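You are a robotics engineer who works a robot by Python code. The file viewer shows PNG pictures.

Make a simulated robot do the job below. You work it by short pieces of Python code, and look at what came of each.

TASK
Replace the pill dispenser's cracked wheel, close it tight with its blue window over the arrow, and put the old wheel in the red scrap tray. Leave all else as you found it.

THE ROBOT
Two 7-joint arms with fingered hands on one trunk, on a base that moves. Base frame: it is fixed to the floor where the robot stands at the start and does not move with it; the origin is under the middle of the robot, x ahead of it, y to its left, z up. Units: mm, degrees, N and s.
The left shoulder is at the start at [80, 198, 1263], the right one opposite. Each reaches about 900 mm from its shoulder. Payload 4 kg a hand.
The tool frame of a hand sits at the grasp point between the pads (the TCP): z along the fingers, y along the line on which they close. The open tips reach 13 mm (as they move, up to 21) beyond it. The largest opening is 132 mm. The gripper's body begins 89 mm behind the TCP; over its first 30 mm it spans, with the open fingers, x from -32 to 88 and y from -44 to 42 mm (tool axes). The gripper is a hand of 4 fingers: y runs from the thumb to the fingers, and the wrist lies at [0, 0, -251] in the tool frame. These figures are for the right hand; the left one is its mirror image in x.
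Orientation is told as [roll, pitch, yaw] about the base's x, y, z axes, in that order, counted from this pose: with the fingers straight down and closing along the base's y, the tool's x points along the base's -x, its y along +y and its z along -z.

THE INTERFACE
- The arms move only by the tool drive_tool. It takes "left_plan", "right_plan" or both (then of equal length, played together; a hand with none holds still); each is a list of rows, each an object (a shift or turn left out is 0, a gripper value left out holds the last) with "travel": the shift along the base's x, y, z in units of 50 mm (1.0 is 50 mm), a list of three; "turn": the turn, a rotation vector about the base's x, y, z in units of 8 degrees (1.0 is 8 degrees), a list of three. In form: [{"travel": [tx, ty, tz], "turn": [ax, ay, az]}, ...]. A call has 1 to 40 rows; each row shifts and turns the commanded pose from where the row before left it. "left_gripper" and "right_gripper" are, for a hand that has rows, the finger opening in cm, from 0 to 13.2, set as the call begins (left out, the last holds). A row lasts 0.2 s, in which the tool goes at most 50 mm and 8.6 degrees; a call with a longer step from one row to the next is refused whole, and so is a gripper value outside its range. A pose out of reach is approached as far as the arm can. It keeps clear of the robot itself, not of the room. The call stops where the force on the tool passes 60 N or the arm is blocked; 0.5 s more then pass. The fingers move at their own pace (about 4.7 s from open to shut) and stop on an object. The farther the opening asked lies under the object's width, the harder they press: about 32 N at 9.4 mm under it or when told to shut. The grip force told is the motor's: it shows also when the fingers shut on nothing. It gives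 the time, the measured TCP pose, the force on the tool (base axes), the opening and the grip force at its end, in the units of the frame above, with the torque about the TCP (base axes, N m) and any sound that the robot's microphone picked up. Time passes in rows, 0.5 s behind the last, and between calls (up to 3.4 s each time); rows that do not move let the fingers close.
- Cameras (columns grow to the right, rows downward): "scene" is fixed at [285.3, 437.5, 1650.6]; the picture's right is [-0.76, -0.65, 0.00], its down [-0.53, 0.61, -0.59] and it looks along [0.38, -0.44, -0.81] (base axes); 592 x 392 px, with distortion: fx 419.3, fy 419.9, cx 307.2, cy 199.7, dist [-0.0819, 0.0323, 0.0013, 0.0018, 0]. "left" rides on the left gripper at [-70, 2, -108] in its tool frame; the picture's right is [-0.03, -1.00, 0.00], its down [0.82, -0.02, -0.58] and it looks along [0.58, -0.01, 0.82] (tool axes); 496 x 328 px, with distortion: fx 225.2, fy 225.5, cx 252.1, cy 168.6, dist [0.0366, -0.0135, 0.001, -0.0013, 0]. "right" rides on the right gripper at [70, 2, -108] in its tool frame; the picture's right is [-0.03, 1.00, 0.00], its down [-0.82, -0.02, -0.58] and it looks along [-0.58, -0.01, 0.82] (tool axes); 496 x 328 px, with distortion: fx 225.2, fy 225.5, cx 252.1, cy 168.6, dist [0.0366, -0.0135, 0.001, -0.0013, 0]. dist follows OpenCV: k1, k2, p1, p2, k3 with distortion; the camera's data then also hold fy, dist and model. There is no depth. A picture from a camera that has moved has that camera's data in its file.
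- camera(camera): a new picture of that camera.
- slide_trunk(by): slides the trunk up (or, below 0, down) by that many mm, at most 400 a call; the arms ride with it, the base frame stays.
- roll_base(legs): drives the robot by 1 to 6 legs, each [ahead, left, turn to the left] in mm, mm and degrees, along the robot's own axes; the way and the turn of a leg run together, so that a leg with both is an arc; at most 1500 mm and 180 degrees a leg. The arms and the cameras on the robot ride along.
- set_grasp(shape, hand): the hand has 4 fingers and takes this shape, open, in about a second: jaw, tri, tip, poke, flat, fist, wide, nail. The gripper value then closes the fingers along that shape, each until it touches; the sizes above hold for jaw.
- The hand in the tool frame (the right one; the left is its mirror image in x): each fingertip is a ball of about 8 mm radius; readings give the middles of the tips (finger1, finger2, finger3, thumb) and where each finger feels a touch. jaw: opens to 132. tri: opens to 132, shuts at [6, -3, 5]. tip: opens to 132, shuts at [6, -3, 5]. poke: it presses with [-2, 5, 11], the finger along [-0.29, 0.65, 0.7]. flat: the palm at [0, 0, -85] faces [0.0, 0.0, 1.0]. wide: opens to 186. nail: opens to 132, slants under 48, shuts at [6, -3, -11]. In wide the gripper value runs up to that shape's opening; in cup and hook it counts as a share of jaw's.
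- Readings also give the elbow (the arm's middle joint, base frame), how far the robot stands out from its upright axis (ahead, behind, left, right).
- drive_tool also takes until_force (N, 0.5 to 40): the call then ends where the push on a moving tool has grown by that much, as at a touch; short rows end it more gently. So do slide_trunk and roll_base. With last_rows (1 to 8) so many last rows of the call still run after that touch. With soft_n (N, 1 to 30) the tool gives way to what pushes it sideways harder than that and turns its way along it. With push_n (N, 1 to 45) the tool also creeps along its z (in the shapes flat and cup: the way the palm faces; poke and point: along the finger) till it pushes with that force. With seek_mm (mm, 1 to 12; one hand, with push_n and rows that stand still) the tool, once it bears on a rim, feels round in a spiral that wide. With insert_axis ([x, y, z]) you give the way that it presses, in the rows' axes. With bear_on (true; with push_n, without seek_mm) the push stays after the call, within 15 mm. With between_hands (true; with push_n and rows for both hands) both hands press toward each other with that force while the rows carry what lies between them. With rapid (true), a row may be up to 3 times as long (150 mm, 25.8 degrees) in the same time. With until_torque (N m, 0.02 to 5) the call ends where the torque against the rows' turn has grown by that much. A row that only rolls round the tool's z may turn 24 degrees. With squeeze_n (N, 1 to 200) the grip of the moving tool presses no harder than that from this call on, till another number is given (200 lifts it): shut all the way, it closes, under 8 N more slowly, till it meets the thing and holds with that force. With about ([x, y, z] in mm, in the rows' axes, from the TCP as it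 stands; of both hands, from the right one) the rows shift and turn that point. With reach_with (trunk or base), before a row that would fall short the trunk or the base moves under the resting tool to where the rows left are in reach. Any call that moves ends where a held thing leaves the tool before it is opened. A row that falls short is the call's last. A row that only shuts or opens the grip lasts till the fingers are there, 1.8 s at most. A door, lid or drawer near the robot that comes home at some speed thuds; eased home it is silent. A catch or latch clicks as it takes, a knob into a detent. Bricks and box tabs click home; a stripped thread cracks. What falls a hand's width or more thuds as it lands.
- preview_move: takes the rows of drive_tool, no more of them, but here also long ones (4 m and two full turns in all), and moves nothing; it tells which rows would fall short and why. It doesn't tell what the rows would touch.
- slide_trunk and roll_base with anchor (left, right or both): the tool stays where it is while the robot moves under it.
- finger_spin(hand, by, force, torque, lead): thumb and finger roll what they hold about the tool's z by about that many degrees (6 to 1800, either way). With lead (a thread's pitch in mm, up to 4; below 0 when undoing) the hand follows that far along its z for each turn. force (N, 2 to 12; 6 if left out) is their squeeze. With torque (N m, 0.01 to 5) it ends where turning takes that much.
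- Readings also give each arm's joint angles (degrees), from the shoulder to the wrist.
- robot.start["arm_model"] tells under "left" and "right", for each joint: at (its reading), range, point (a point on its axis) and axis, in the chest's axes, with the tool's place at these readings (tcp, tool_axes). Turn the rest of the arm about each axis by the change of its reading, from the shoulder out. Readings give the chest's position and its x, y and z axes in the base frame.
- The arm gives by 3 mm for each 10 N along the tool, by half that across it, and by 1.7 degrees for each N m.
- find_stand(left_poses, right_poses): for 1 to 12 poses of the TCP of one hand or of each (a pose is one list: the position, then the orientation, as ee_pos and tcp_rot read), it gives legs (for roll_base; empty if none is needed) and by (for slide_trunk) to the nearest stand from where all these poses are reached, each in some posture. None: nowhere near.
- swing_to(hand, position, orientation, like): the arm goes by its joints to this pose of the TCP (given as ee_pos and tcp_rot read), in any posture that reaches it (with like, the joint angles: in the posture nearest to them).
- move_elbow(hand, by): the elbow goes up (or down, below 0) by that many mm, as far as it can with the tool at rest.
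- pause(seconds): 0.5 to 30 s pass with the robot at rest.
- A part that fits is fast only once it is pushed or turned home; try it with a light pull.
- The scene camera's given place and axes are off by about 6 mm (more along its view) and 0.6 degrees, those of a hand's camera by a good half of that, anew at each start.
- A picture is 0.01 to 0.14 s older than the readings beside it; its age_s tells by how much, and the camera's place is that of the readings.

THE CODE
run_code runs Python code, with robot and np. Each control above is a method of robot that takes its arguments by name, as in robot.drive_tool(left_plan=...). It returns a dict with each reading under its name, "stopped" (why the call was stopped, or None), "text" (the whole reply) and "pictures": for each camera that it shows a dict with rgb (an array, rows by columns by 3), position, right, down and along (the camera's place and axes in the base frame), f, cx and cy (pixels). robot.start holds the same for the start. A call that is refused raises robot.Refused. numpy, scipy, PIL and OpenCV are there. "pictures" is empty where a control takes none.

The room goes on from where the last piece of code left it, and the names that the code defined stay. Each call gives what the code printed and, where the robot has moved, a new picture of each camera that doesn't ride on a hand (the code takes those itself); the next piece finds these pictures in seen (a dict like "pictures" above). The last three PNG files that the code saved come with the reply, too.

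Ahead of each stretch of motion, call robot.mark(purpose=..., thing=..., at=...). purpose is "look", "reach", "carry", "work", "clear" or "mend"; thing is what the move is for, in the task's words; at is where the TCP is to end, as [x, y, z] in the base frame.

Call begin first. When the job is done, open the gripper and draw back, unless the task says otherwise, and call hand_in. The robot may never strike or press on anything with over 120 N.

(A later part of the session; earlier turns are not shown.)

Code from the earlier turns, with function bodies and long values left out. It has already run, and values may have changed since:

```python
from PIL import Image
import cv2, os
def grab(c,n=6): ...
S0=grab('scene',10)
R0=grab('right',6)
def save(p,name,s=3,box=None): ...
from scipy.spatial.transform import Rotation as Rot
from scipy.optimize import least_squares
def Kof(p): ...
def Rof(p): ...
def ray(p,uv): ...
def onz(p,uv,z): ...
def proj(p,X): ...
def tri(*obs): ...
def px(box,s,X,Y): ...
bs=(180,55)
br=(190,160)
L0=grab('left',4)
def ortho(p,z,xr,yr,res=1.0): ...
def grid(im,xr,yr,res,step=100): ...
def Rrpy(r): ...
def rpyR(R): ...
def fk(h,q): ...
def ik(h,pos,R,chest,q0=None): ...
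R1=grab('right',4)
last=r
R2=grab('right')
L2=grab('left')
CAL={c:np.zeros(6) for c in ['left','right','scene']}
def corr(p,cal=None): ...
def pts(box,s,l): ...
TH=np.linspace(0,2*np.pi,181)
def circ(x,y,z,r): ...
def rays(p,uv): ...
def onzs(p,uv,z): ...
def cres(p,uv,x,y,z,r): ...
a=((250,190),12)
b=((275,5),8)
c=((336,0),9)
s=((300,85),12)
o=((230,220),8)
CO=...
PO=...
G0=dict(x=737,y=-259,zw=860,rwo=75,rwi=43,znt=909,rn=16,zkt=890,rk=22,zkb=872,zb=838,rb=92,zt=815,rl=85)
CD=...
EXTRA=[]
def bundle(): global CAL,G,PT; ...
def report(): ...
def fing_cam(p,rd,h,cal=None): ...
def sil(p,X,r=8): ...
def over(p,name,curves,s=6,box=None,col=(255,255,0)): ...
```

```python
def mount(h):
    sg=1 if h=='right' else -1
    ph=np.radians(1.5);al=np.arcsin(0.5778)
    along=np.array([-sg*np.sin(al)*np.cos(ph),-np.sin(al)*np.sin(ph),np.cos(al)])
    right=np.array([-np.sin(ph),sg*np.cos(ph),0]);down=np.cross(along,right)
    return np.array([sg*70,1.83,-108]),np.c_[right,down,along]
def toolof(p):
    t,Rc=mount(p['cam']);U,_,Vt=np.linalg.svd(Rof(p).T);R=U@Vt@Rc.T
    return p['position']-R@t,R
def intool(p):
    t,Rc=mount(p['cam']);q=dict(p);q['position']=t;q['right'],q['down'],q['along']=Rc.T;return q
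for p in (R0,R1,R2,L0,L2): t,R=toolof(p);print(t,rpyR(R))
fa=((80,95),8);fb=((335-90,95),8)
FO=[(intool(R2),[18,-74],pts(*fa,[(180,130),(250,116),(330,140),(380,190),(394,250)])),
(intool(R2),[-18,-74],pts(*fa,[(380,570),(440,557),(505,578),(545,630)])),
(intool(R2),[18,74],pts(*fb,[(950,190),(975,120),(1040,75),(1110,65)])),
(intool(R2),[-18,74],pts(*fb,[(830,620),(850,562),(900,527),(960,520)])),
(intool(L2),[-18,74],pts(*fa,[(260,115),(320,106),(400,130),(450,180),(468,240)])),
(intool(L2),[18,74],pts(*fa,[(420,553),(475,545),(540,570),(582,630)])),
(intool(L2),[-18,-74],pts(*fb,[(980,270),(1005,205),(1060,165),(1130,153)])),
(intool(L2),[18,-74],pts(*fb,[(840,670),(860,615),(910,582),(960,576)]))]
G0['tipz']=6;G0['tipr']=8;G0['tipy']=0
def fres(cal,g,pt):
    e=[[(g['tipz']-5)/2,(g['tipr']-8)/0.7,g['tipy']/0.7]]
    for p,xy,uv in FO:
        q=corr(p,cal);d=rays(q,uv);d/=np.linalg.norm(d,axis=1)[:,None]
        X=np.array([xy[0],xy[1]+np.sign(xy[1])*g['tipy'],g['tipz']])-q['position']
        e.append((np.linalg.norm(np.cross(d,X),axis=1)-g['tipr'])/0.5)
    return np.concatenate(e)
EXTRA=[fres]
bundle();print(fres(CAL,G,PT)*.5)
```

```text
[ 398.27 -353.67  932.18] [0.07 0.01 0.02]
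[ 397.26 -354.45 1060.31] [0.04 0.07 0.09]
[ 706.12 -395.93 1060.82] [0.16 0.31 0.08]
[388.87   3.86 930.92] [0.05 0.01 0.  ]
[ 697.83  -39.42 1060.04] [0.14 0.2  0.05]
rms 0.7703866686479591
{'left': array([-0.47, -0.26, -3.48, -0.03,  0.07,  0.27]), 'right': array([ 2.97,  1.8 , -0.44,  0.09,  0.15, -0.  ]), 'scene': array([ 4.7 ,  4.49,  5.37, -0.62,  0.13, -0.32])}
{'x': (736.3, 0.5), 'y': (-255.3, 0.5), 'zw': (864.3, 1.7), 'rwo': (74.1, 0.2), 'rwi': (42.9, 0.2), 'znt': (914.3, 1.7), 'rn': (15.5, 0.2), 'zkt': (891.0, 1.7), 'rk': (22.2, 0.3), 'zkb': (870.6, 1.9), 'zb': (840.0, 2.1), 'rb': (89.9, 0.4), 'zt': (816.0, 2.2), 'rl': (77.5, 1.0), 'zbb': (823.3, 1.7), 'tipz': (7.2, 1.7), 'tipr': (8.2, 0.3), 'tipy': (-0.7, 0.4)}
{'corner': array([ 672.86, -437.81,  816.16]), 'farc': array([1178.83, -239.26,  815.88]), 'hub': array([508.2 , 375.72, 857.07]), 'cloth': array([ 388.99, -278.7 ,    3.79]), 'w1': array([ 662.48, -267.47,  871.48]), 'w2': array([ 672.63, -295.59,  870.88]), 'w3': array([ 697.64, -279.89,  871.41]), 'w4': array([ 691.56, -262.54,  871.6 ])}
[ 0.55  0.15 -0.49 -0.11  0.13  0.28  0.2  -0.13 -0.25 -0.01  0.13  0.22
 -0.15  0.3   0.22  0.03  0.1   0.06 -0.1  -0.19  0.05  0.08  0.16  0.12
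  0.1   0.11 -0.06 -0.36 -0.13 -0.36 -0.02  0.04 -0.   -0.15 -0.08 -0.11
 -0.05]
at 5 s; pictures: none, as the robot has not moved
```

```python
def G_(c,n=5):
    p=grab(c,n);p['cam']=c;return p
def pose(h):
    return toolof(G_(h,1))
def path(p0,R0_,wps,n=None,vmax=36,wmax=7.5,blend=0.5):
    """wps: list of (pos,R); eased, corner-blended path -> list of poses"""
    P_=[np.array(p0,float)]+[np.array(w[0],float) for w in wps];Rs=[R0_]+[w[1] for w in wps]
    rv=[Rot.from_matrix(Rs[i+1]@Rs[i].T).as_rotvec() for i in range(len(wps))]
    T=np.array([max(np.linalg.norm(P_[i+1]-P_[i])/(wps[i][2] if len(wps[i])>2 else vmax),np.degrees(np.linalg.norm(rv[i]))/wmax,0.05) for i in range(len(wps))])
    W=2.0
    N=int(np.ceil(T.sum()+W))
    if n: N=max(N,n)
    T=T*(N-W)/T.sum();t0=np.r_[0,np.cumsum(T)]
    out=[]
    for k in range(1,N+1):
        ts=np.linspace(k-W,k,41)
        fr=[np.clip((ts-t0[i])/T[i],0,1).mean() for i in range(len(wps))]
        p=P_[0].copy();R=Rs[0]
        for i,f_ in enumerate(fr): p=p+f_*(P_[i+1]-P_[i]);R=Rot.from_rotvec(rv[i]*f_).as_matrix()@R
        out.append((p,R))
    return out
def rows(p0,R0_,ps):
    o=[]
    for p,R in ps:
        o.append({'travel':[float(v) for v in (p-p0)/50],'turn':[float(v) for v in np.degrees(Rot.from_matrix(R@R0_.T).as_rotvec())/8]});p0,R0_=p,R
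    return o
def plans(n=None,**hw):
    cur={h:pose(h) for h in hw}
    N=max(len(path(*cur[h],hw[h],n)) for h in hw)
    return {h+'_plan':rows(*cur[h],path(*cur[h],hw[h],N)) for h in hw}
def show(r,hs=('left','right')):
    global last;last=r
    skip=('chest','stands','trunk travel','robot x')
    for l in r['text'].split('\n'):
        if l.startswith(skip) or any(l.startswith(h+'_') for h in ('left','right') if h not in hs): continue
        print(l)
    for h in hs: t,R=pose(h);print(h,'by camera',t,rpyR(R))
def azim(p,uv,r):
    q=corr(p);d=rays(q,[uv])[0];o=q['position']-[G['x'],G['y'],0]
    t=np.roots([d[:2]@d[:2],2*d[:2]@o[:2],o[:2]@o[:2]-r*r]).min();X=o+t*d
    return round(np.degrees(np.arctan2(X[1],X[0]))%360,1),round(X[2],1)
print('arrow',azim(R0,px(*o,541,356),90),azim(R0,px(*o,528,286),90),azim(R1,px(*a,437,143),90),'window',azim(R0,px(*o,484,440),80),azim(R0,px(*o,645,405),80),azim(R0,px(*o,500,545),80))
C=np.array([G['x'],G['y'],0])
def polar(az,r,z): return C+[r*np.cos(np.radians(az)),r*np.sin(np.radians(az)),z]
RL=Rrpy([-50,0,30])
ch=np.array(last['chest position'])
q,e=ik('left',polar(120,63,888),RL,ch);print(q,e,fk('left',q)[2]+ch)
print('tips',[(RL@np.array(t)).round(1) for t in [(18,8,5),(-18,8,5),(18,-8,5)]])
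for yw in (-120,0,100,200):
    q,e=ik('right',C+[0,0,910],Rrpy([0,0,yw]),ch,[4,-24,56,72,132,132,38-yw]);print(q,e)
pl=plans(left=[(polar(120,85,925),RL)],right=[(C+[0,0,955],Rrpy([0,0,-115]))])
print(len(pl['left_plan']));print(robot.preview_move(**pl)['text'])
```

```text
arrow (200.5, 841.0) (200.6, 826.0) (200.5, 829.7) window (212.0, 848.1) (189.0, 848.0) (211.9, 868.1)
[-50.45  -3.08 -12.13 114.35 164.    60.48 -22.7 ] 43.093833839481775 [[ 390.    154.3  1490.4 ]
 [ 390.09  154.21 1390.3 ]
 [ 384.56  161.09 1222.54]
 [ 378.94  168.13 1050.96]
 [ 443.9    89.35 1031.06]
 [ 574.3   -68.57 1064.24]
 [ 606.97 -108.57 1017.  ]]
tips [array([-16.2,  -7.9,  -9.3]), array([14.9, 10.1, -9.3]), array([-11.1, -16.8,   2.9])]
[  2.36 -13.27  32.15  93.16 120.93 146.67 148.55] 0.00019428849400562212
[  2.36 -26.32  57.17  74.61 130.57 133.68  38.18] 0.0001401540648759082
[  2.35 -26.43  57.37  74.46 130.65 133.57 -61.73] 0.00014204756913375
[   2.36  -32.11   68.82   64.82  134.94  127.   -157.45] 0.0004297087395083106
18
left hand would fall short: row 13, 14, 15, 16, 17 (row 13: joint 5 at its end (1 is at the shoulder); short by 9.0 mm and 3.0 degrees; another posture of the arm reaches the last pose; with reach_with the robot looks for a place from which the rows are in reach)
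left fingertips at the last pose, as now bent (base frame): [[686.0, -133.0, 867.0], [655.0, -151.0, 867.0], [703.0, -233.0, 981.0], [734.0, -215.0, 981.0]]
right fingertips at the last pose, as now bent (base frame): [[808.0, -268.0, 952.0], [793.0, -300.0, 952.0], [659.0, -238.0, 952.0], [674.0, -205.0, 952.0]]
at 5 s; pictures: scene
```

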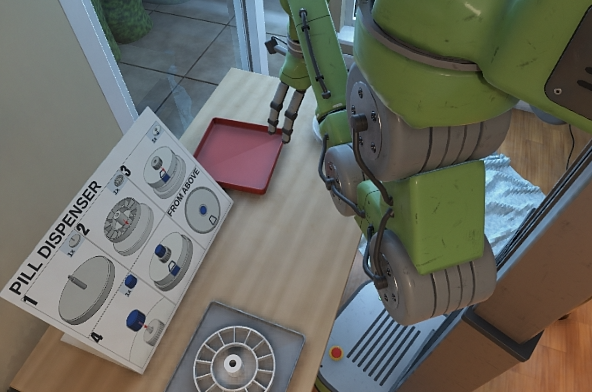

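```python
for az in (70,90,105,120,135,150):
    for tl in (40,45,50):
        q,e=ik('left',polar(az,63,888),Rrpy([-tl,0,az-90]),ch,[-50,0,10,100,150,80,-30]);print(az,tl,q.round(0),round(e,1),(fk('left',q)[2]+ch)[3].round(0))
```

```text
70 40 [ -28.   29.  -12.   88.  164.  129. -122.] 70.6 [ 536.   76. 1094.]
70 45 [ -26.   29.  -12.   88.  164.  133. -126.] 91.1 [ 540.   81. 1094.]
70 50 [ -24.   30.  -12.   88.  164.  139. -132.] 110.6 [ 545.   86. 1096.]
90 40 [-35.  17. -12. 105. 164. 113. -88.] 73.4 [ 475.   96. 1066.]
90 45 [-34.  17. -12. 108. 164. 114. -87.] 97.0 [ 471.   99. 1065.]
90 50 [-34.  16. -12. 110. 164. 115. -87.] 120.6 [ 468.  101. 1064.]
105 40 [-41.   9. -12. 112. 164.  95. -59.] 55.5 [ 430.  119. 1055.]
105 45 [-43.   6. -12. 114. 164.  90. -54.] 75.5 [ 418.  128. 1053.]
105 50 [-46.   3. -12. 116. 164.  81. -47.] 94.1 [ 404.  140. 1051.]
120 40 [-46.   3. -12. 114. 164.  79. -36.] 19.6 [ 401.  143. 1051.]
120 45 [-48.  -0. -12. 114. 164.  71. -30.] 32.6 [ 390.  155. 1050.]
120 50 [-50.  -3. -12. 114. 164.  60. -23.] 43.1 [ 379.  168. 1051.]
135 40 [-53. -10.  10. 101. 154.  72. -11.] 0.0 [ 394.  149. 1057.]
135 45 [-54. -13.  10. 101. 155.  63.  -6.] 0.0 [ 384.  163. 1057.]
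135 50 [-54. -16.  10. 100. 156.  54.  -1.] 0.0 [ 376.  174. 1058.]
150 40 [-63.  -8.  14.  95. 135.  79.  13.] 0.0 [ 403.  130. 1060.]
150 45 [-65. -11.  14.  95. 133.  72.  20.] 0.0 [ 396.  143. 1060.]
150 50 [-66. -13.  15.  94. 129.  65.  27.] 0.0 [ 391.  153. 1060.]
at 5 s; pictures: none, as the robot has not moved
```

```python
RL=Rrpy([-48,0,50])
pl=plans(n=22,left=[(polar(140,72,910),RL)],right=[(C+[0,0,955],Rrpy([0,0,-115]))])
pv=robot.preview_move(**pl)['text'];print(pv)
if 'short' not in pv:
    robot.mark(purpose='reach',thing="pill dispenser's blue nut",at=list(C+[0,0,955]))
    r=robot.drive_tool(**pl,left_gripper=0,right_gripper=4.0);show(r)
    R3=G_('right');L3=G_('left')
    def model(keys=('wo','wi','nt','nb','kt','kb','bt')): return [circ(G['x'],G['y'],G[CD[k][0]],G[CD[k][1]]) for k in keys]
    over(R3,'a.png',model(),3);over(L3,'b.png',model(),3)
```

```text
every row is in reach
left fingertips at the last pose, as now bent (base frame): [[656.0, -164.0, 854.0], [633.0, -191.0, 854.0], [709.0, -255.0, 964.0], [732.0, -227.0, 964.0]]
right fingertips at the last pose, as now bent (base frame): [[808.0, -268.0, 951.0], [793.0, -301.0, 951.0], [659.0, -239.0, 952.0], [674.0, -206.0, 952.0]]
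clock: 10.5
left_ee_pos: [680.0, -205.4, 911.8]
left_tcp_rot: [-48.0, -0.1, 50.3]
left_force: [0.9, 0.1, 0.2]
left_wrist_torque: [0.02, -0.02, 0.02]
left_width: 0.0
left_gripper_force: 3.4
left_shape: jaw
left_fingertips: [[-18.1, 5.4, 4.6], [17.6, 5.2, 5.3], [18.5, -5.2, 5.3], [-17.7, -6.5, 5.4]]
left_joint angles: [-58.5, -23.0, 24.8, 97.6, 145.7, 63.4, 5.7]
left_elbow: [374.2, 177.9, 1068.0]
right_ee_pos: [734.0, -253.0, 955.8]
right_tcp_rot: [-0.3, -0.3, -114.8]
right_force: [-0.5, -0.6, 0.8]
right_wrist_torque: [-0.01, -0.02, 0.01]
right_width: 40.6
right_gripper_force: 0.0
right_shape: jaw
right_fingertips: [[18.6, 27.9, 4.7], [-18.8, 27.6, 5.1], [-17.6, -27.8, 4.3], [17.7, -28.8, 4.9]]
right_joint angles: [2.1, -25.8, 60.7, 78.5, 117.5, 150.5, 140.5]
right_elbow: [437.2, -244.6, 1120.4]
left joints allow a turn about the tool's z of: [180.0, -160.0]
right joints allow a turn about the tool's z of: [40.0, -330.0]
left by camera [ 678.81 -205.74  911.43] [-47.96  -0.09  50.13]
right by camera [ 734.84 -254.87  956.41] [  -0.35   -0.33 -114.78]
at 11 s; pictures: scene, a.png, b.png
```

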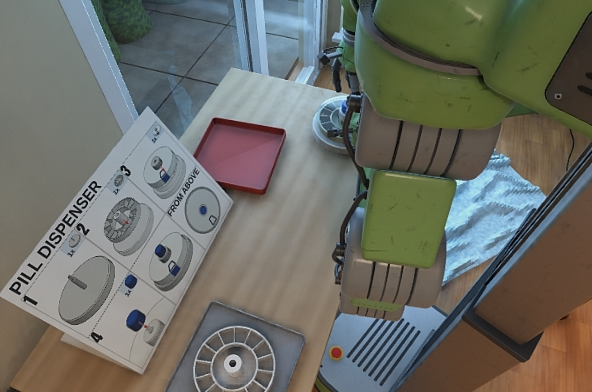

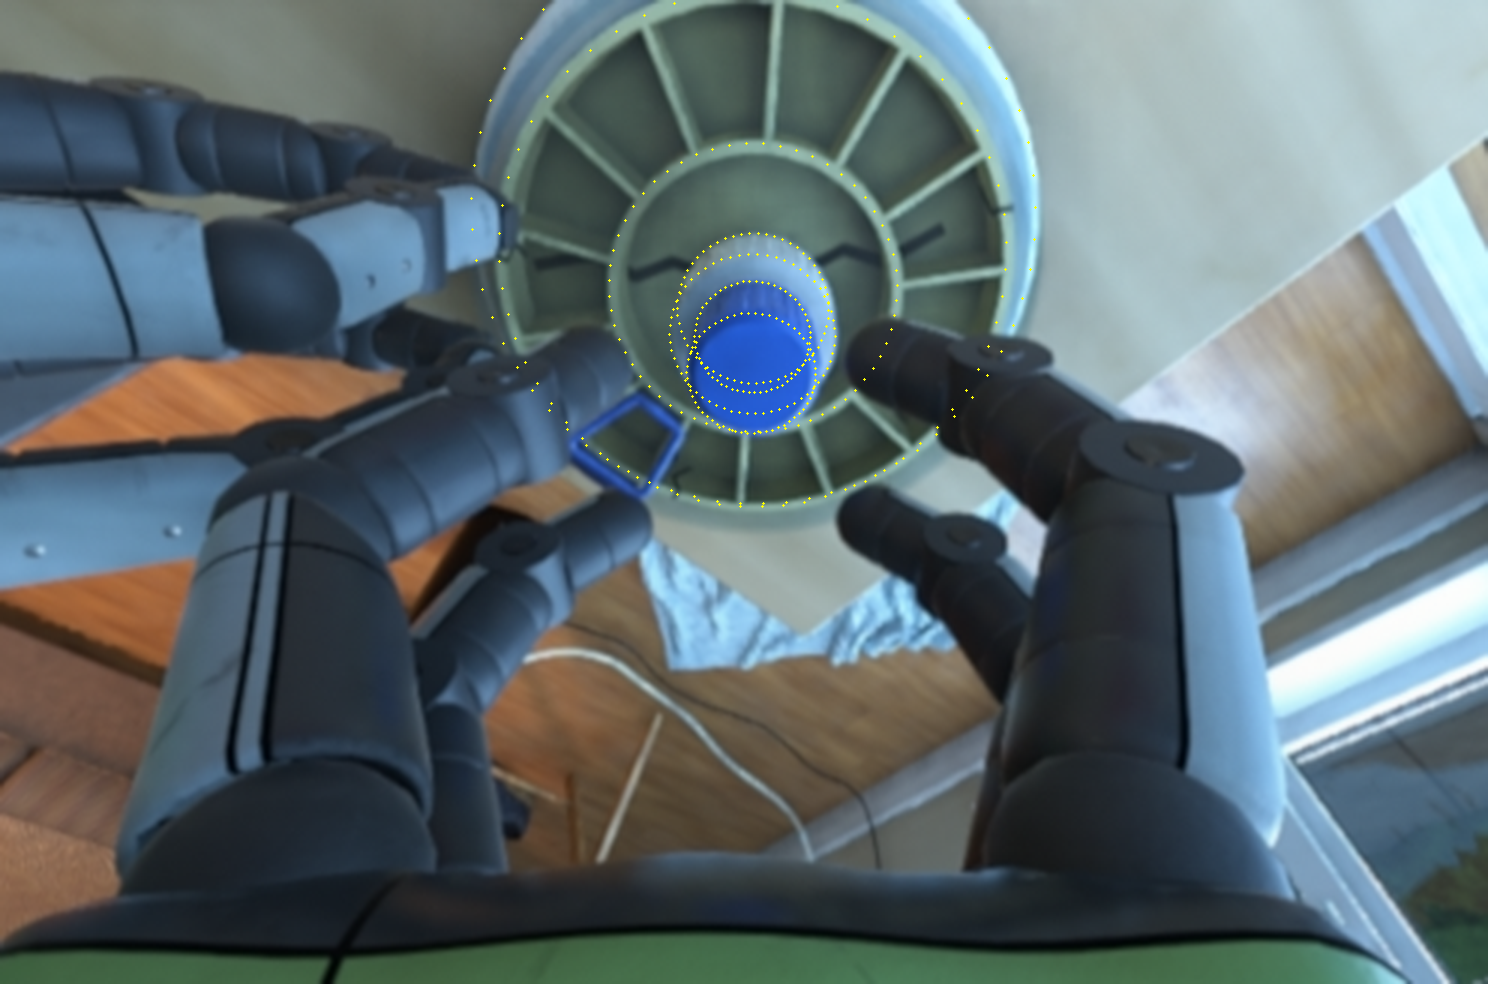

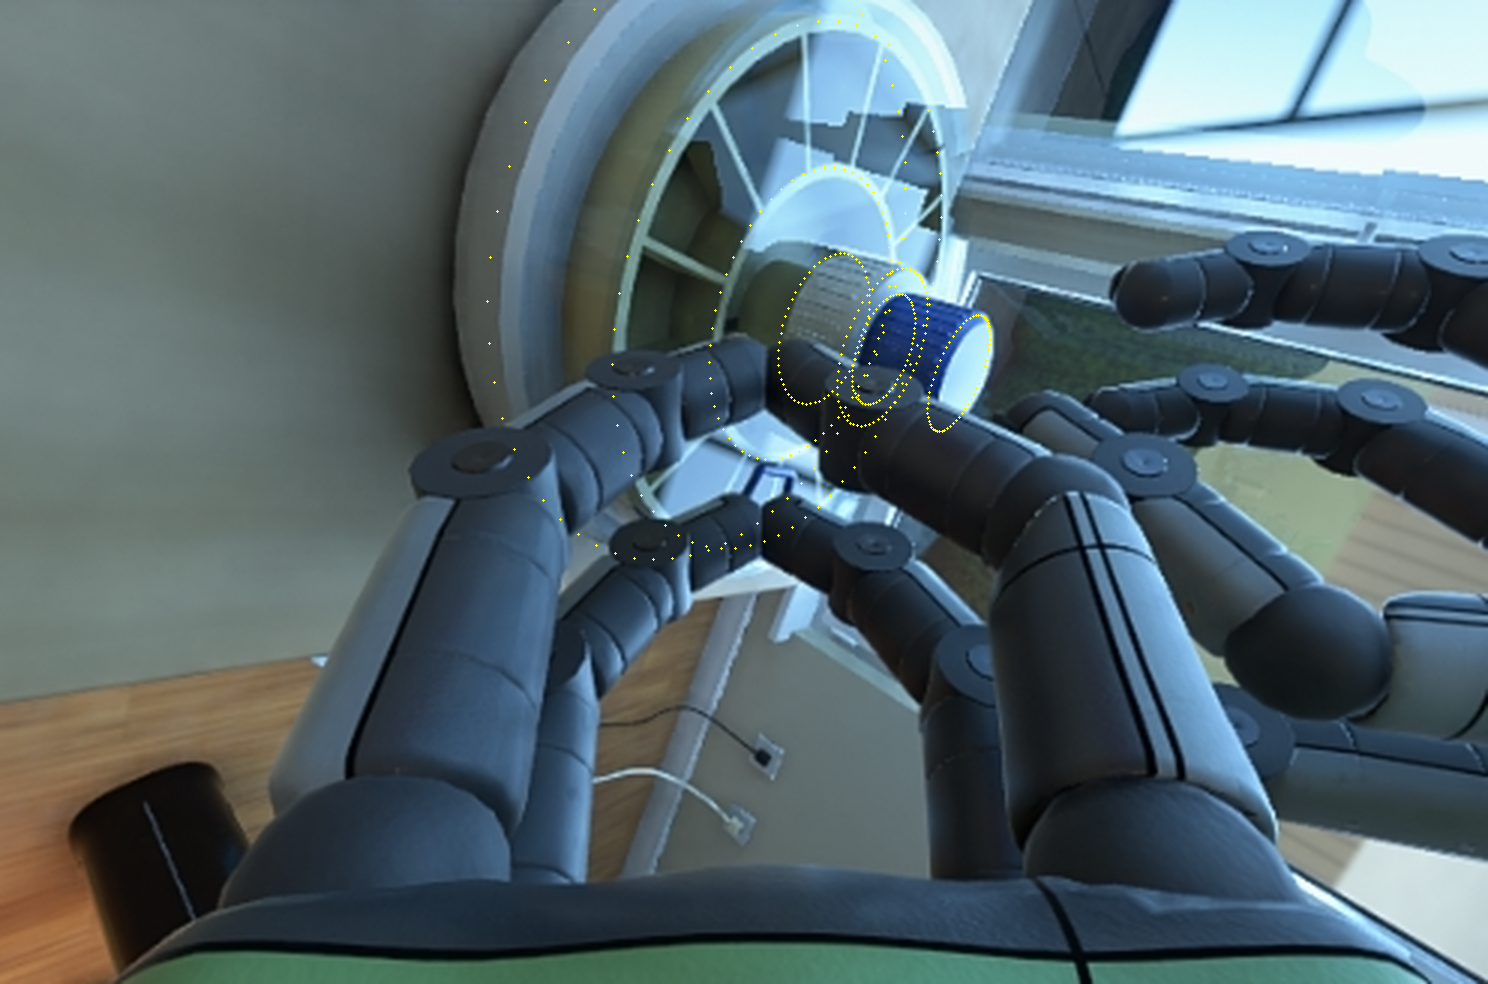

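```python
def onx(p,uv,x):
    q=corr(intool(p));d=rays(q,[uv])[0];return q['position']+d*(x-q['position'][0])/d[0]
def p3(X,Y): return (X/3-.5,Y/3-.5)
print('closed L: DIP',onx(L3,p3(635,369),-27),onx(L3,p3(648,543),9),onx(L3,p3(872,546),9),'PIP',onx(L3,p3(483,457),-28),onx(L3,p3(968,660),8))
print('40 R: DIP',onx(R3,p3(1000,354),27),onx(R3,p3(965,537),-9),onx(R3,p3(515,543),-9),'PIP',onx(R3,p3(1160,452),28))
print('132 R: DIP',onx(R2,p3(1195,362),27),'PIP',onx(R2,p3(1247,470),28))
save(L3,'a.png',7,(140,0,350,170));save(R3,'b.png',6,(150,0,360,190))
```

```text
closed L: DIP [-27.    20.65  -9.08] [ 9.   21.21 -8.5 ] [  9.   -21.99  -8.35] PIP [-28.    34.97 -38.52] [  8.   -32.72 -37.83]
40 R: DIP [ 27.    41.12 -10.91] [ -9.    41.46 -10.17] [ -9.   -42.42  -9.12] PIP [ 28.    49.73 -42.44]
132 R: DIP [ 27.    67.78 -15.86] PIP [ 28.    56.94 -46.59]
at 11 s; pictures: a.png, b.png
```

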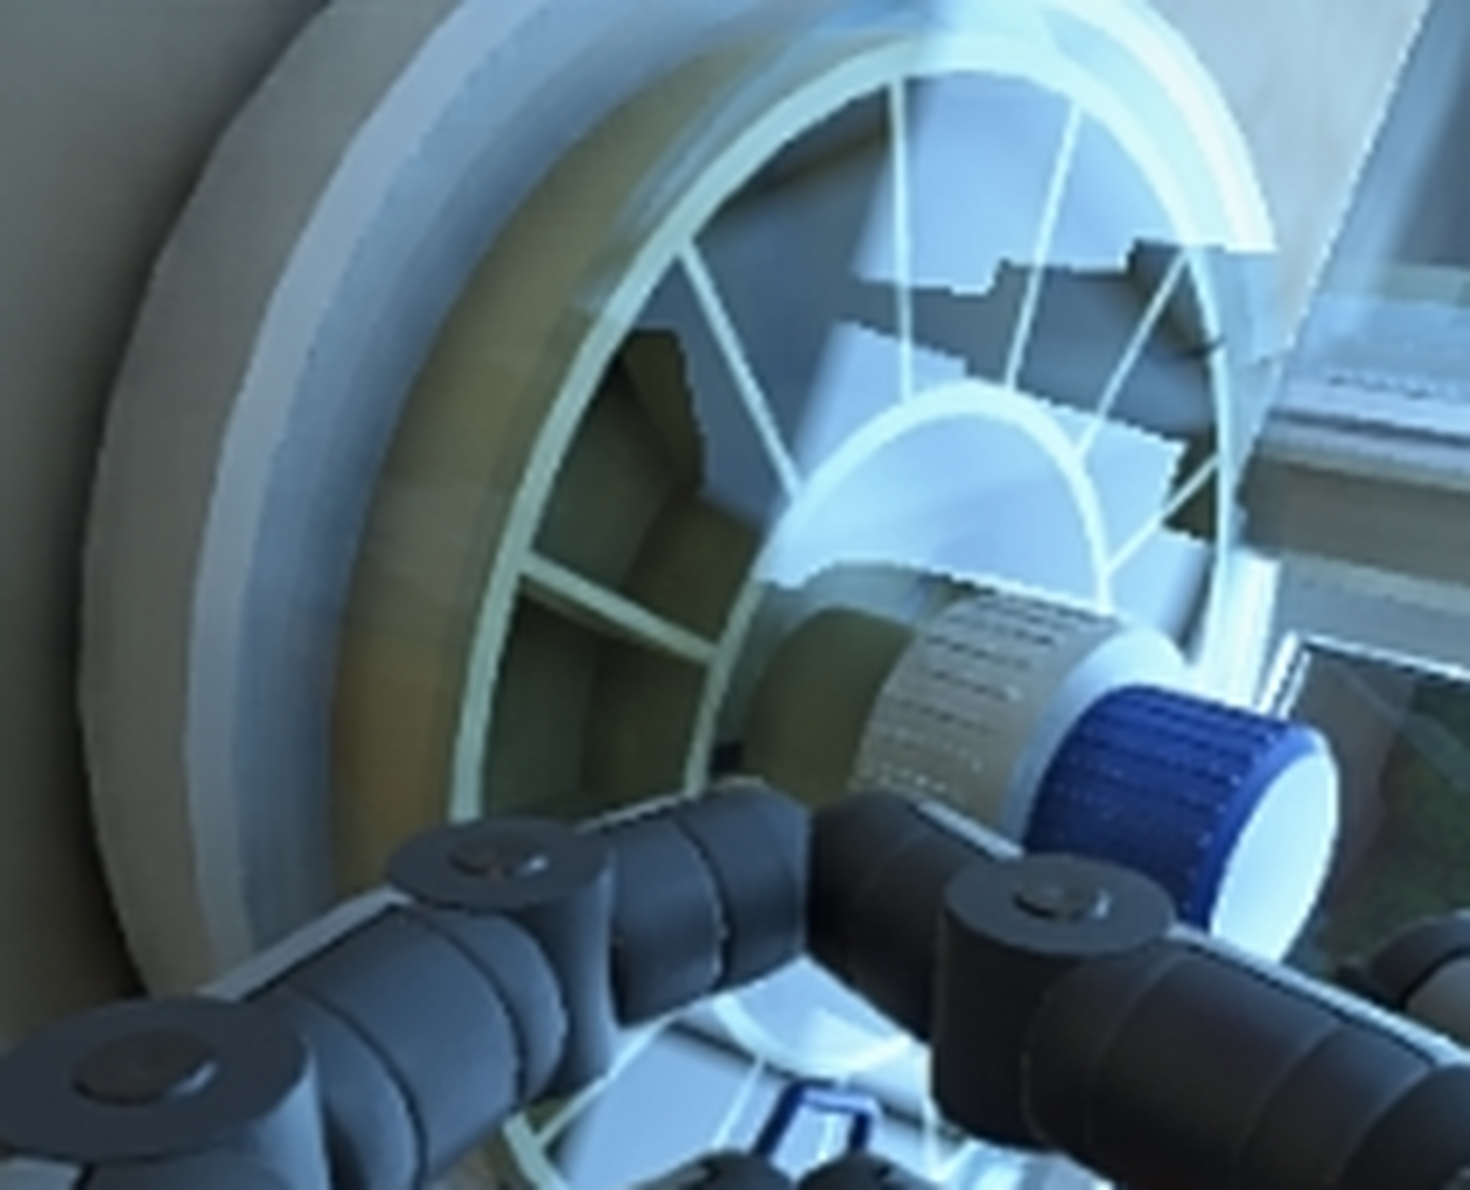

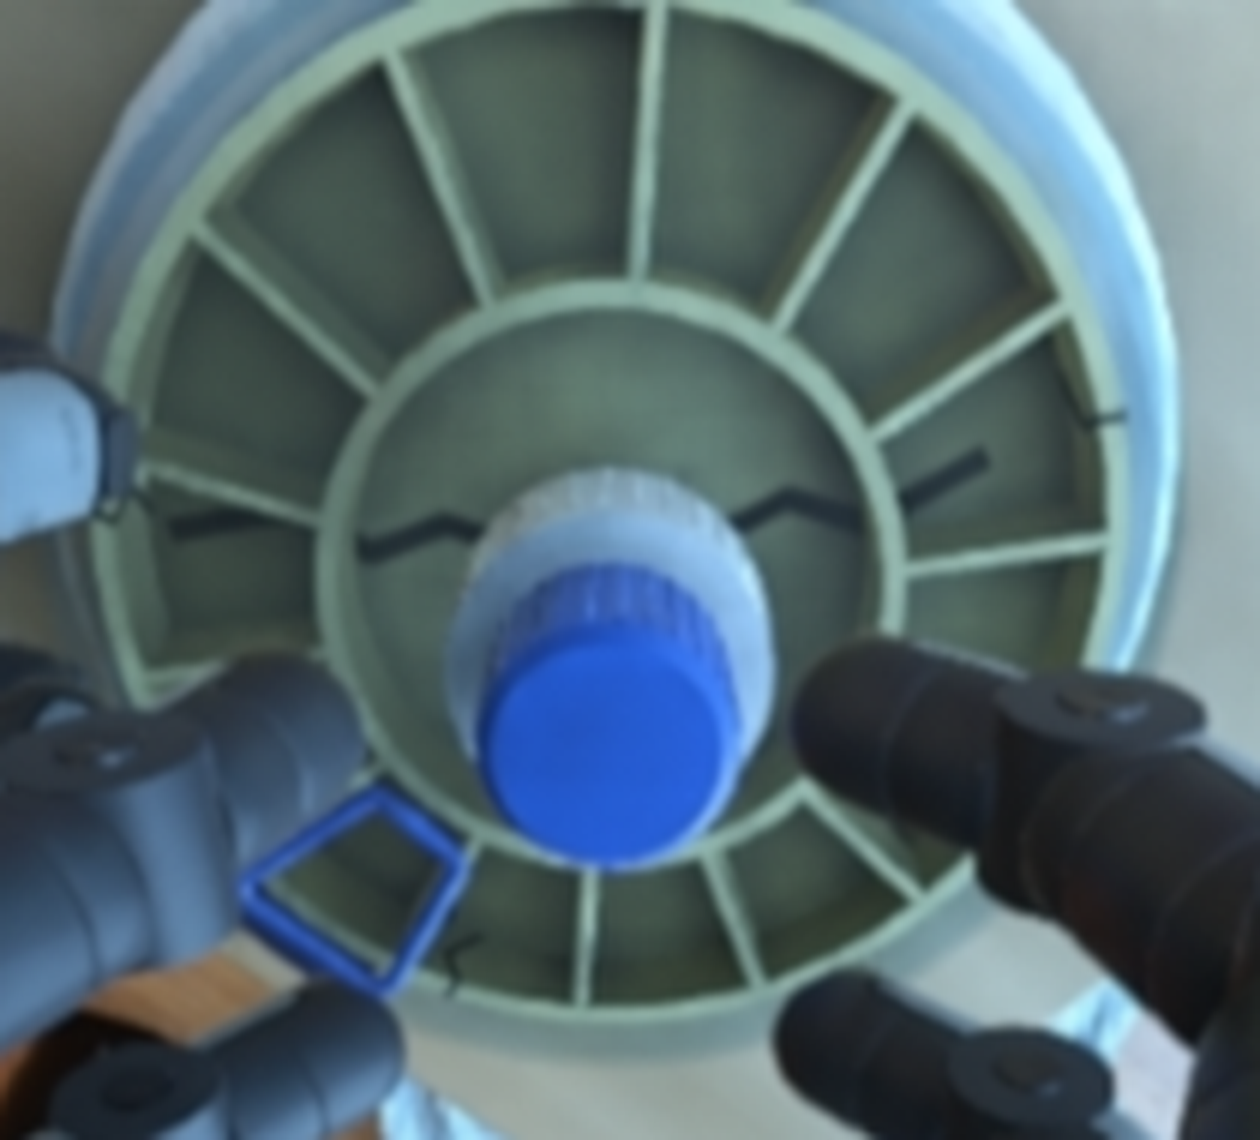

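```python
print(last['chest position'],last['chest axes'])
a3=((140,0),7);b3=((150,0),6)
CO+=[(R3,'wo',pts(*b3,[(385,48),(185,215),(915,95),(1075,297),(1118,540),(930,905),(762,990),(582,1015),(130,690)])),
(R3,'wi',pts(*b3,[(637,293),(492,312),(382,402),(330,523),(772,337),(868,442),(893,572),(800,785),(708,845)])),
(R3,'nt',pts(*b3,[(478,750),(610,622),(738,750),(605,868),(520,660),(700,660),(515,835),(695,835)])),
(R3,'nb',pts(*b3,[(610,563),(540,585),(680,585)])),
(L3,'wo',pts(*a3,[(463,790),(510,558),(675,240),(893,65),(1080,90),(1197,240),(1228,450)])),
(L3,'wi',pts(*a3,[(697,770),(722,660),(800,510),(905,410),(1012,400),(1078,460),(1100,570)])),
(L3,'nt',pts(*a3,[(1338,800),(1300,725),(1240,775),(1200,880),(1310,905)])),
(L3,'nb',pts(*a3,[(1028,830),(1060,740),(1115,690)])),
(L3,'kt',pts(*a3,[(1003,815),(1040,700),(1110,630),(1160,640)])),
(L3,'kb',pts(*a3,[(855,770),(885,690),(940,615)]))]
bundle()
C=np.array([G['x'],G['y'],0])
pl=plans(n=6,left=[(polar(140,70,895),RL)],right=[(C+[0,0,910],Rrpy([0,0,-115]))])
pv=robot.preview_move(**pl)['text'];print(pv)
```

```text
[308.3, -41.7, 1387.8] [[1.0, 0.0013, -0.001], [-0.0013, 1.0, 0.0004], [0.001, -0.0004, 1.0]]
rms 0.8437029643721902
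{'left': array([-0.61,  0.72, -4.91,  0.01,  0.12,  0.28]), 'right': array([ 3.04,  2.6 , -1.78,  0.05,  0.07, -0.01]), 'scene': array([ 4.83,  3.7 ,  4.68, -0.59,  0.13, -0.31])}
{'x': (736.6, 0.2), 'y': (-255.7, 0.2), 'zw': (866.0, 0.4), 'rwo': (74.2, 0.2), 'rwi': (42.9, 0.1), 'znt': (915.4, 0.5), 'rn': (15.8, 0.1), 'zkt': (892.7, 0.5), 'rk': (22.2, 0.2), 'zkb': (872.3, 0.5), 'zb': (841.3, 1.5), 'rb': (90.0, 0.3), 'zt': (817.8, 1.5), 'rl': (77.4, 0.8), 'zbb': (824.9, 0.8), 'tipz': (5.6, 0.9), 'tipr': (8.2, 0.3), 'tipy': (-0.6, 0.3)}
{'corner': array([ 672.96, -438.26,  817.98]), 'farc': array([1179.13, -240.  ,  817.66]), 'hub': array([508.51, 375.1 , 858.53]), 'cloth': array([ 389.74, -279.99,    4.02]), 'w1': array([ 662.66, -267.89,  873.09]), 'w2': array([ 672.81, -295.99,  872.54]), 'w3': array([ 697.84, -280.3 ,  873.04]), 'w4': array([ 691.75, -262.94,  873.2 ])}
every row is in reach
left fingertips at the last pose, as now bent (base frame): [[696.0, -198.0, 888.0], [673.0, -226.0, 888.0], [678.0, -231.0, 897.0], [702.0, -203.0, 897.0]]
right fingertips at the last pose, as now bent (base frame): [[768.0, -250.0, 905.0], [753.0, -283.0, 905.0], [702.0, -259.0, 905.0], [717.0, -226.0, 905.0]]
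at 11 s; pictures: scene
```

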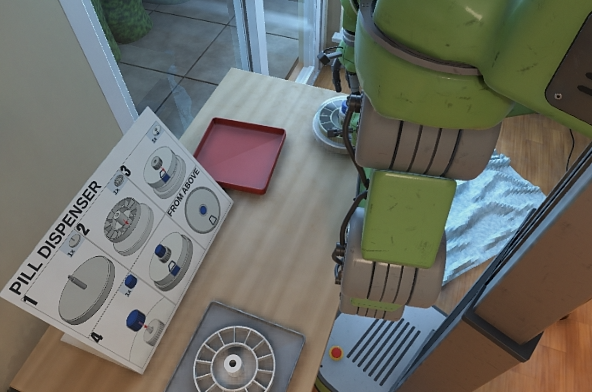

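```python
robot.mark(purpose='reach',thing="pill dispenser's blue nut",at=list(C+[0,0,910]))
r=robot.drive_tool(**pl,right_gripper=2.6);show(r)
if not r['stopped']:
    robot.mark(purpose='work',thing="pill dispenser (steady it)",at=list(polar(140,70,888)))
    r=robot.drive_tool(left_plan=[{'travel':[0,0,-0.025]}]*10,until_force=9);show(r)
R4=G_('right');L4=G_('left')
over(R4,'a.png',model(),2.5);over(L4,'b.png',model(),2.5)
```

```text
clock: 12.2
left_ee_pos: [683.4, -211.9, 895.2]
left_tcp_rot: [-48.0, 0.0, 50.2]
left_force: [0.2, 0.4, 0.1]
left_wrist_torque: [-0.02, 0.02, -0.03]
left_width: 0.7
left_gripper_force: 2.5
left_shape: jaw
left_fingertips: [[-18.1, 6.4, 5.7], [18.1, 5.7, 5.7], [18.2, -6.7, 3.3], [-17.9, -8.4, 5.1]]
left_joint angles: [-58.5, -20.8, 23.1, 94.4, 146.0, 60.4, 7.7]
left_elbow: [380.2, 170.7, 1065.5]
right_ee_pos: [734.8, -254.4, 910.2]
right_tcp_rot: [0.2, -0.1, -114.9]
right_force: [0.0, -0.1, -0.8]
right_wrist_torque: [-0.01, 0.0, -0.03]
right_width: 26.3
right_gripper_force: 0.0
right_shape: jaw
right_fingertips: [[17.4, 20.9, 5.3], [-17.9, 20.4, 5.5], [-18.1, -21.3, 4.4], [17.5, -21.4, 5.2]]
right_joint angles: [2.2, -21.5, 48.0, 82.5, 126.1, 139.7, 148.9]
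right_elbow: [432.0, -241.1, 1098.0]
left joints allow a turn about the tool's z of: [180.0, -160.0]
right joints allow a turn about the tool's z of: [30.0, -340.0]
left by camera [ 683.7  -213.51  895.06] [-47.93  -0.19  50.16]
right by camera [ 735.78 -255.65  911.57] [   0.15   -0.06 -114.89]
clock: 14.9
left_ee_pos: [683.7, -211.4, 889.8]
left_tcp_rot: [-48.0, 0.0, 50.2]
left_force: [-0.5, -0.3, 2.8]
left_wrist_torque: [0.04, 0.04, -0.01]
left_width: 4.2
left_gripper_force: 2.7
left_shape: jaw
left_fingertips: [[-17.8, 4.1, 3.8], [18.0, 5.5, 2.0], [18.2, -8.0, 4.6], [-18.3, -9.2, 3.8]]
left_joint angles: [-58.5, -20.5, 22.5, 93.7, 146.2, 59.2, 8.2]
left_elbow: [378.0, 171.8, 1063.2]
right_ee_pos: [734.6, -254.3, 910.4]
right_tcp_rot: [0.2, -0.1, -114.9]
right_force: [-0.4, -0.1, 0.0]
right_wrist_torque: [-0.02, -0.01, -0.01]
right_width: 26.3
right_gripper_force: 0.1
right_shape: jaw
right_fingertips: [[17.4, 20.9, 5.3], [-17.9, 20.4, 5.5], [-18.1, -21.3, 4.4], [17.5, -21.4, 5.2]]
right_joint angles: [2.2, -21.5, 48.0, 82.5, 126.1, 139.7, 148.9]
right_elbow: [432.0, -241.1, 1098.0]
left joints allow a turn about the tool's z of: [180.0, -160.0]
stopped in row 10 (left hand): the force on the tool changed by as much as was asked; the commanded pose now lies on the row's line, as far along as the tool got
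left by camera [ 683.3  -212.18  887.96] [-47.85  -0.17  50.1 ]
right by camera [ 735.63 -255.56  911.76] [   0.17   -0.05 -114.89]
at 15 s; pictures: scene, a.png, b.png
```

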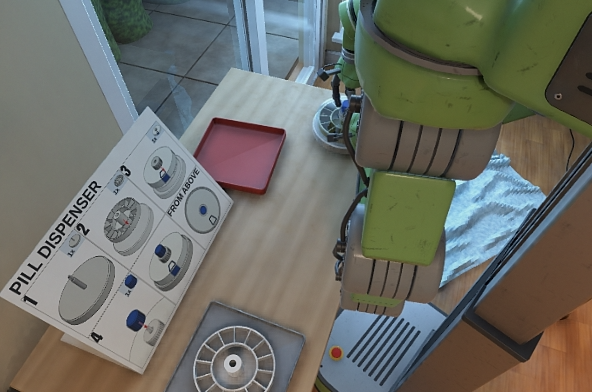

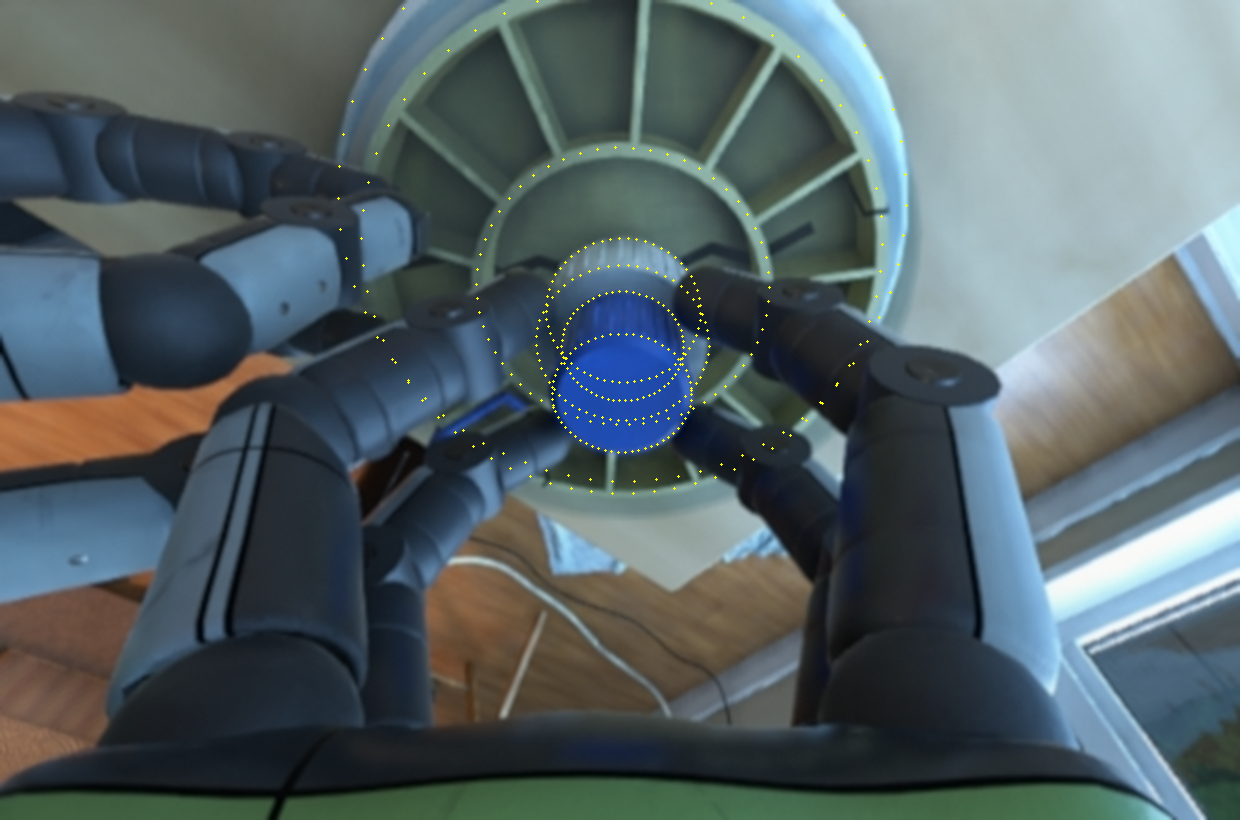

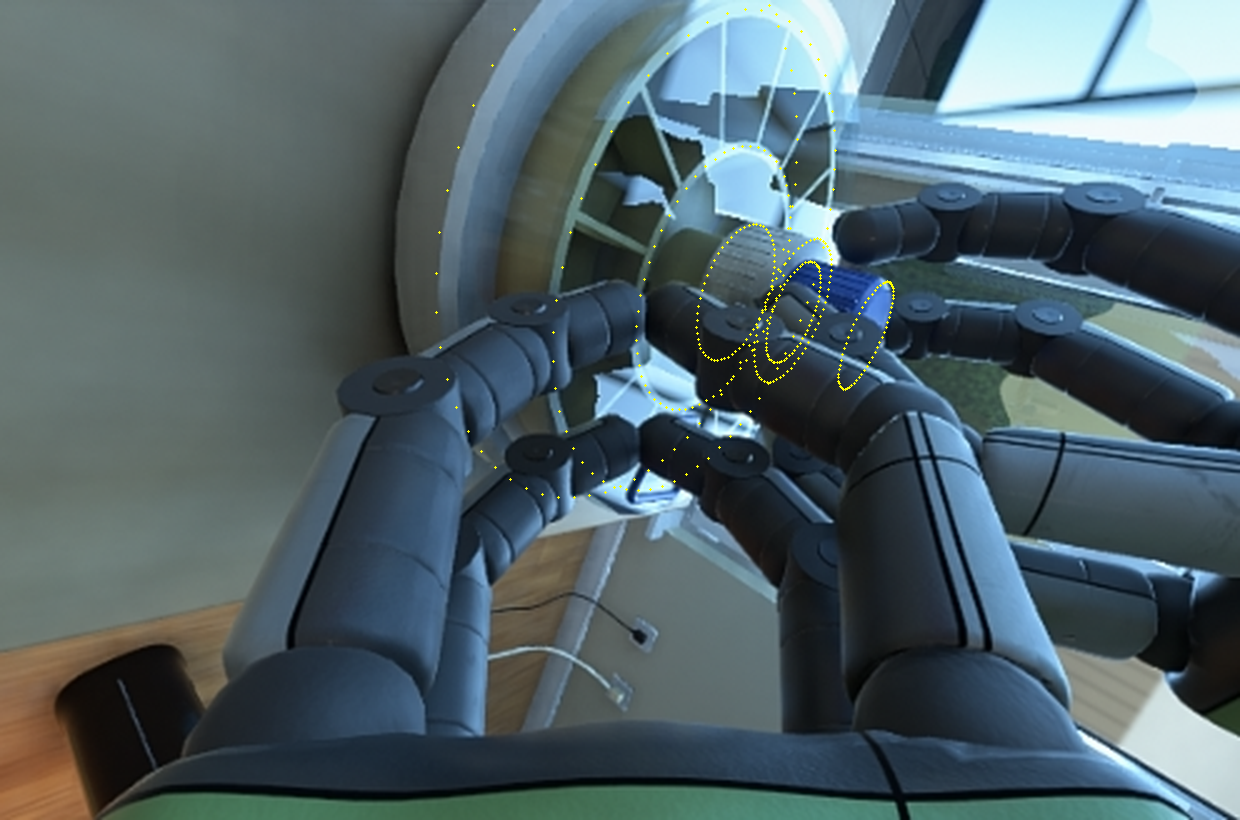

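```python
Z={'travel':[0,0,0]}
def T(x=0,y=0,z=0,rz=0): return {'travel':[float(x)/50,float(y)/50,float(z)/50],'turn':[0,0,float(rz)/8]}
robot.mark(purpose='reach',thing="pill dispenser's blue nut",at=list(C+[0,0,910]))
r=robot.drive_tool(left_plan=[T(z=-1)]*3+[Z]*3,right_plan=[T(0.5,0,-0.3)]*2+[Z]*4,right_gripper=0,squeeze_n=18);show(r)
R4=G_('right');L4=G_('left')
over(R4,'a.png',model(),2.5);over(L4,'b.png',model(),2.5)
```

```text
clock: 16.5
left_ee_pos: [683.1, -210.7, 888.7]
left_tcp_rot: [-48.0, -0.1, 50.1]
left_force: [-1.3, 1.0, 6.2]
left_mean force: [-1.51, 0.92, 5.54]
left_wrist_torque: [0.04, 0.11, 0.01]
left_width: 9.2
left_gripper_force: 3.0
left_shape: jaw
left_fingertips: [[-18.2, 1.6, 2.4], [18.0, 2.6, 0.9], [18.4, -9.7, 4.0], [-18.6, -10.8, 4.0]]
left_touch: [[-18.4, 11.4, 1.6], [18.1, 13.6, 1.2], -, -]
left_joint angles: [-58.4, -20.4, 22.3, 93.5, 146.3, 58.7, 8.6]
left_elbow: [378.0, 171.8, 1063.2]
right_ee_pos: [735.2, -253.9, 909.8]
right_tcp_rot: [0.3, -0.1, -115.0]
right_force: [1.6, -1.2, 1.2]
right_mean force: [0.35, 0.14, 1.52]
right_wrist_torque: [0.02, 0.02, -0.03]
right_width: 5.4
right_gripper_force: 17.9
right_shape: jaw
right_fingertips: [[18.0, 9.2, 6.2], [-18.4, 10.6, 4.3], [-17.7, -8.7, 6.0], [18.8, -9.0, 4.3]]
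right_touch: [[14.2, 7.8, 7.1], [-14.7, 6.9, 3.8], [-14.8, -6.4, 5.7], [14.2, -7.2, 4.0]]
right_joint angles: [2.2, -21.3, 47.7, 82.5, 126.3, 139.4, 149.3]
right_elbow: [432.1, -239.8, 1100.5]
left joints allow a turn about the tool's z of: [180.0, -160.0]
right joints allow a turn about the tool's z of: [30.0, -330.0]
left by camera [ 684.3  -211.67  887.66] [-48.08  -0.04  50.2 ]
right by camera [ 736.96 -253.75  910.17] [   0.35   -0.14 -114.89]
at 18 s; pictures: scene, a.png, b.png
```

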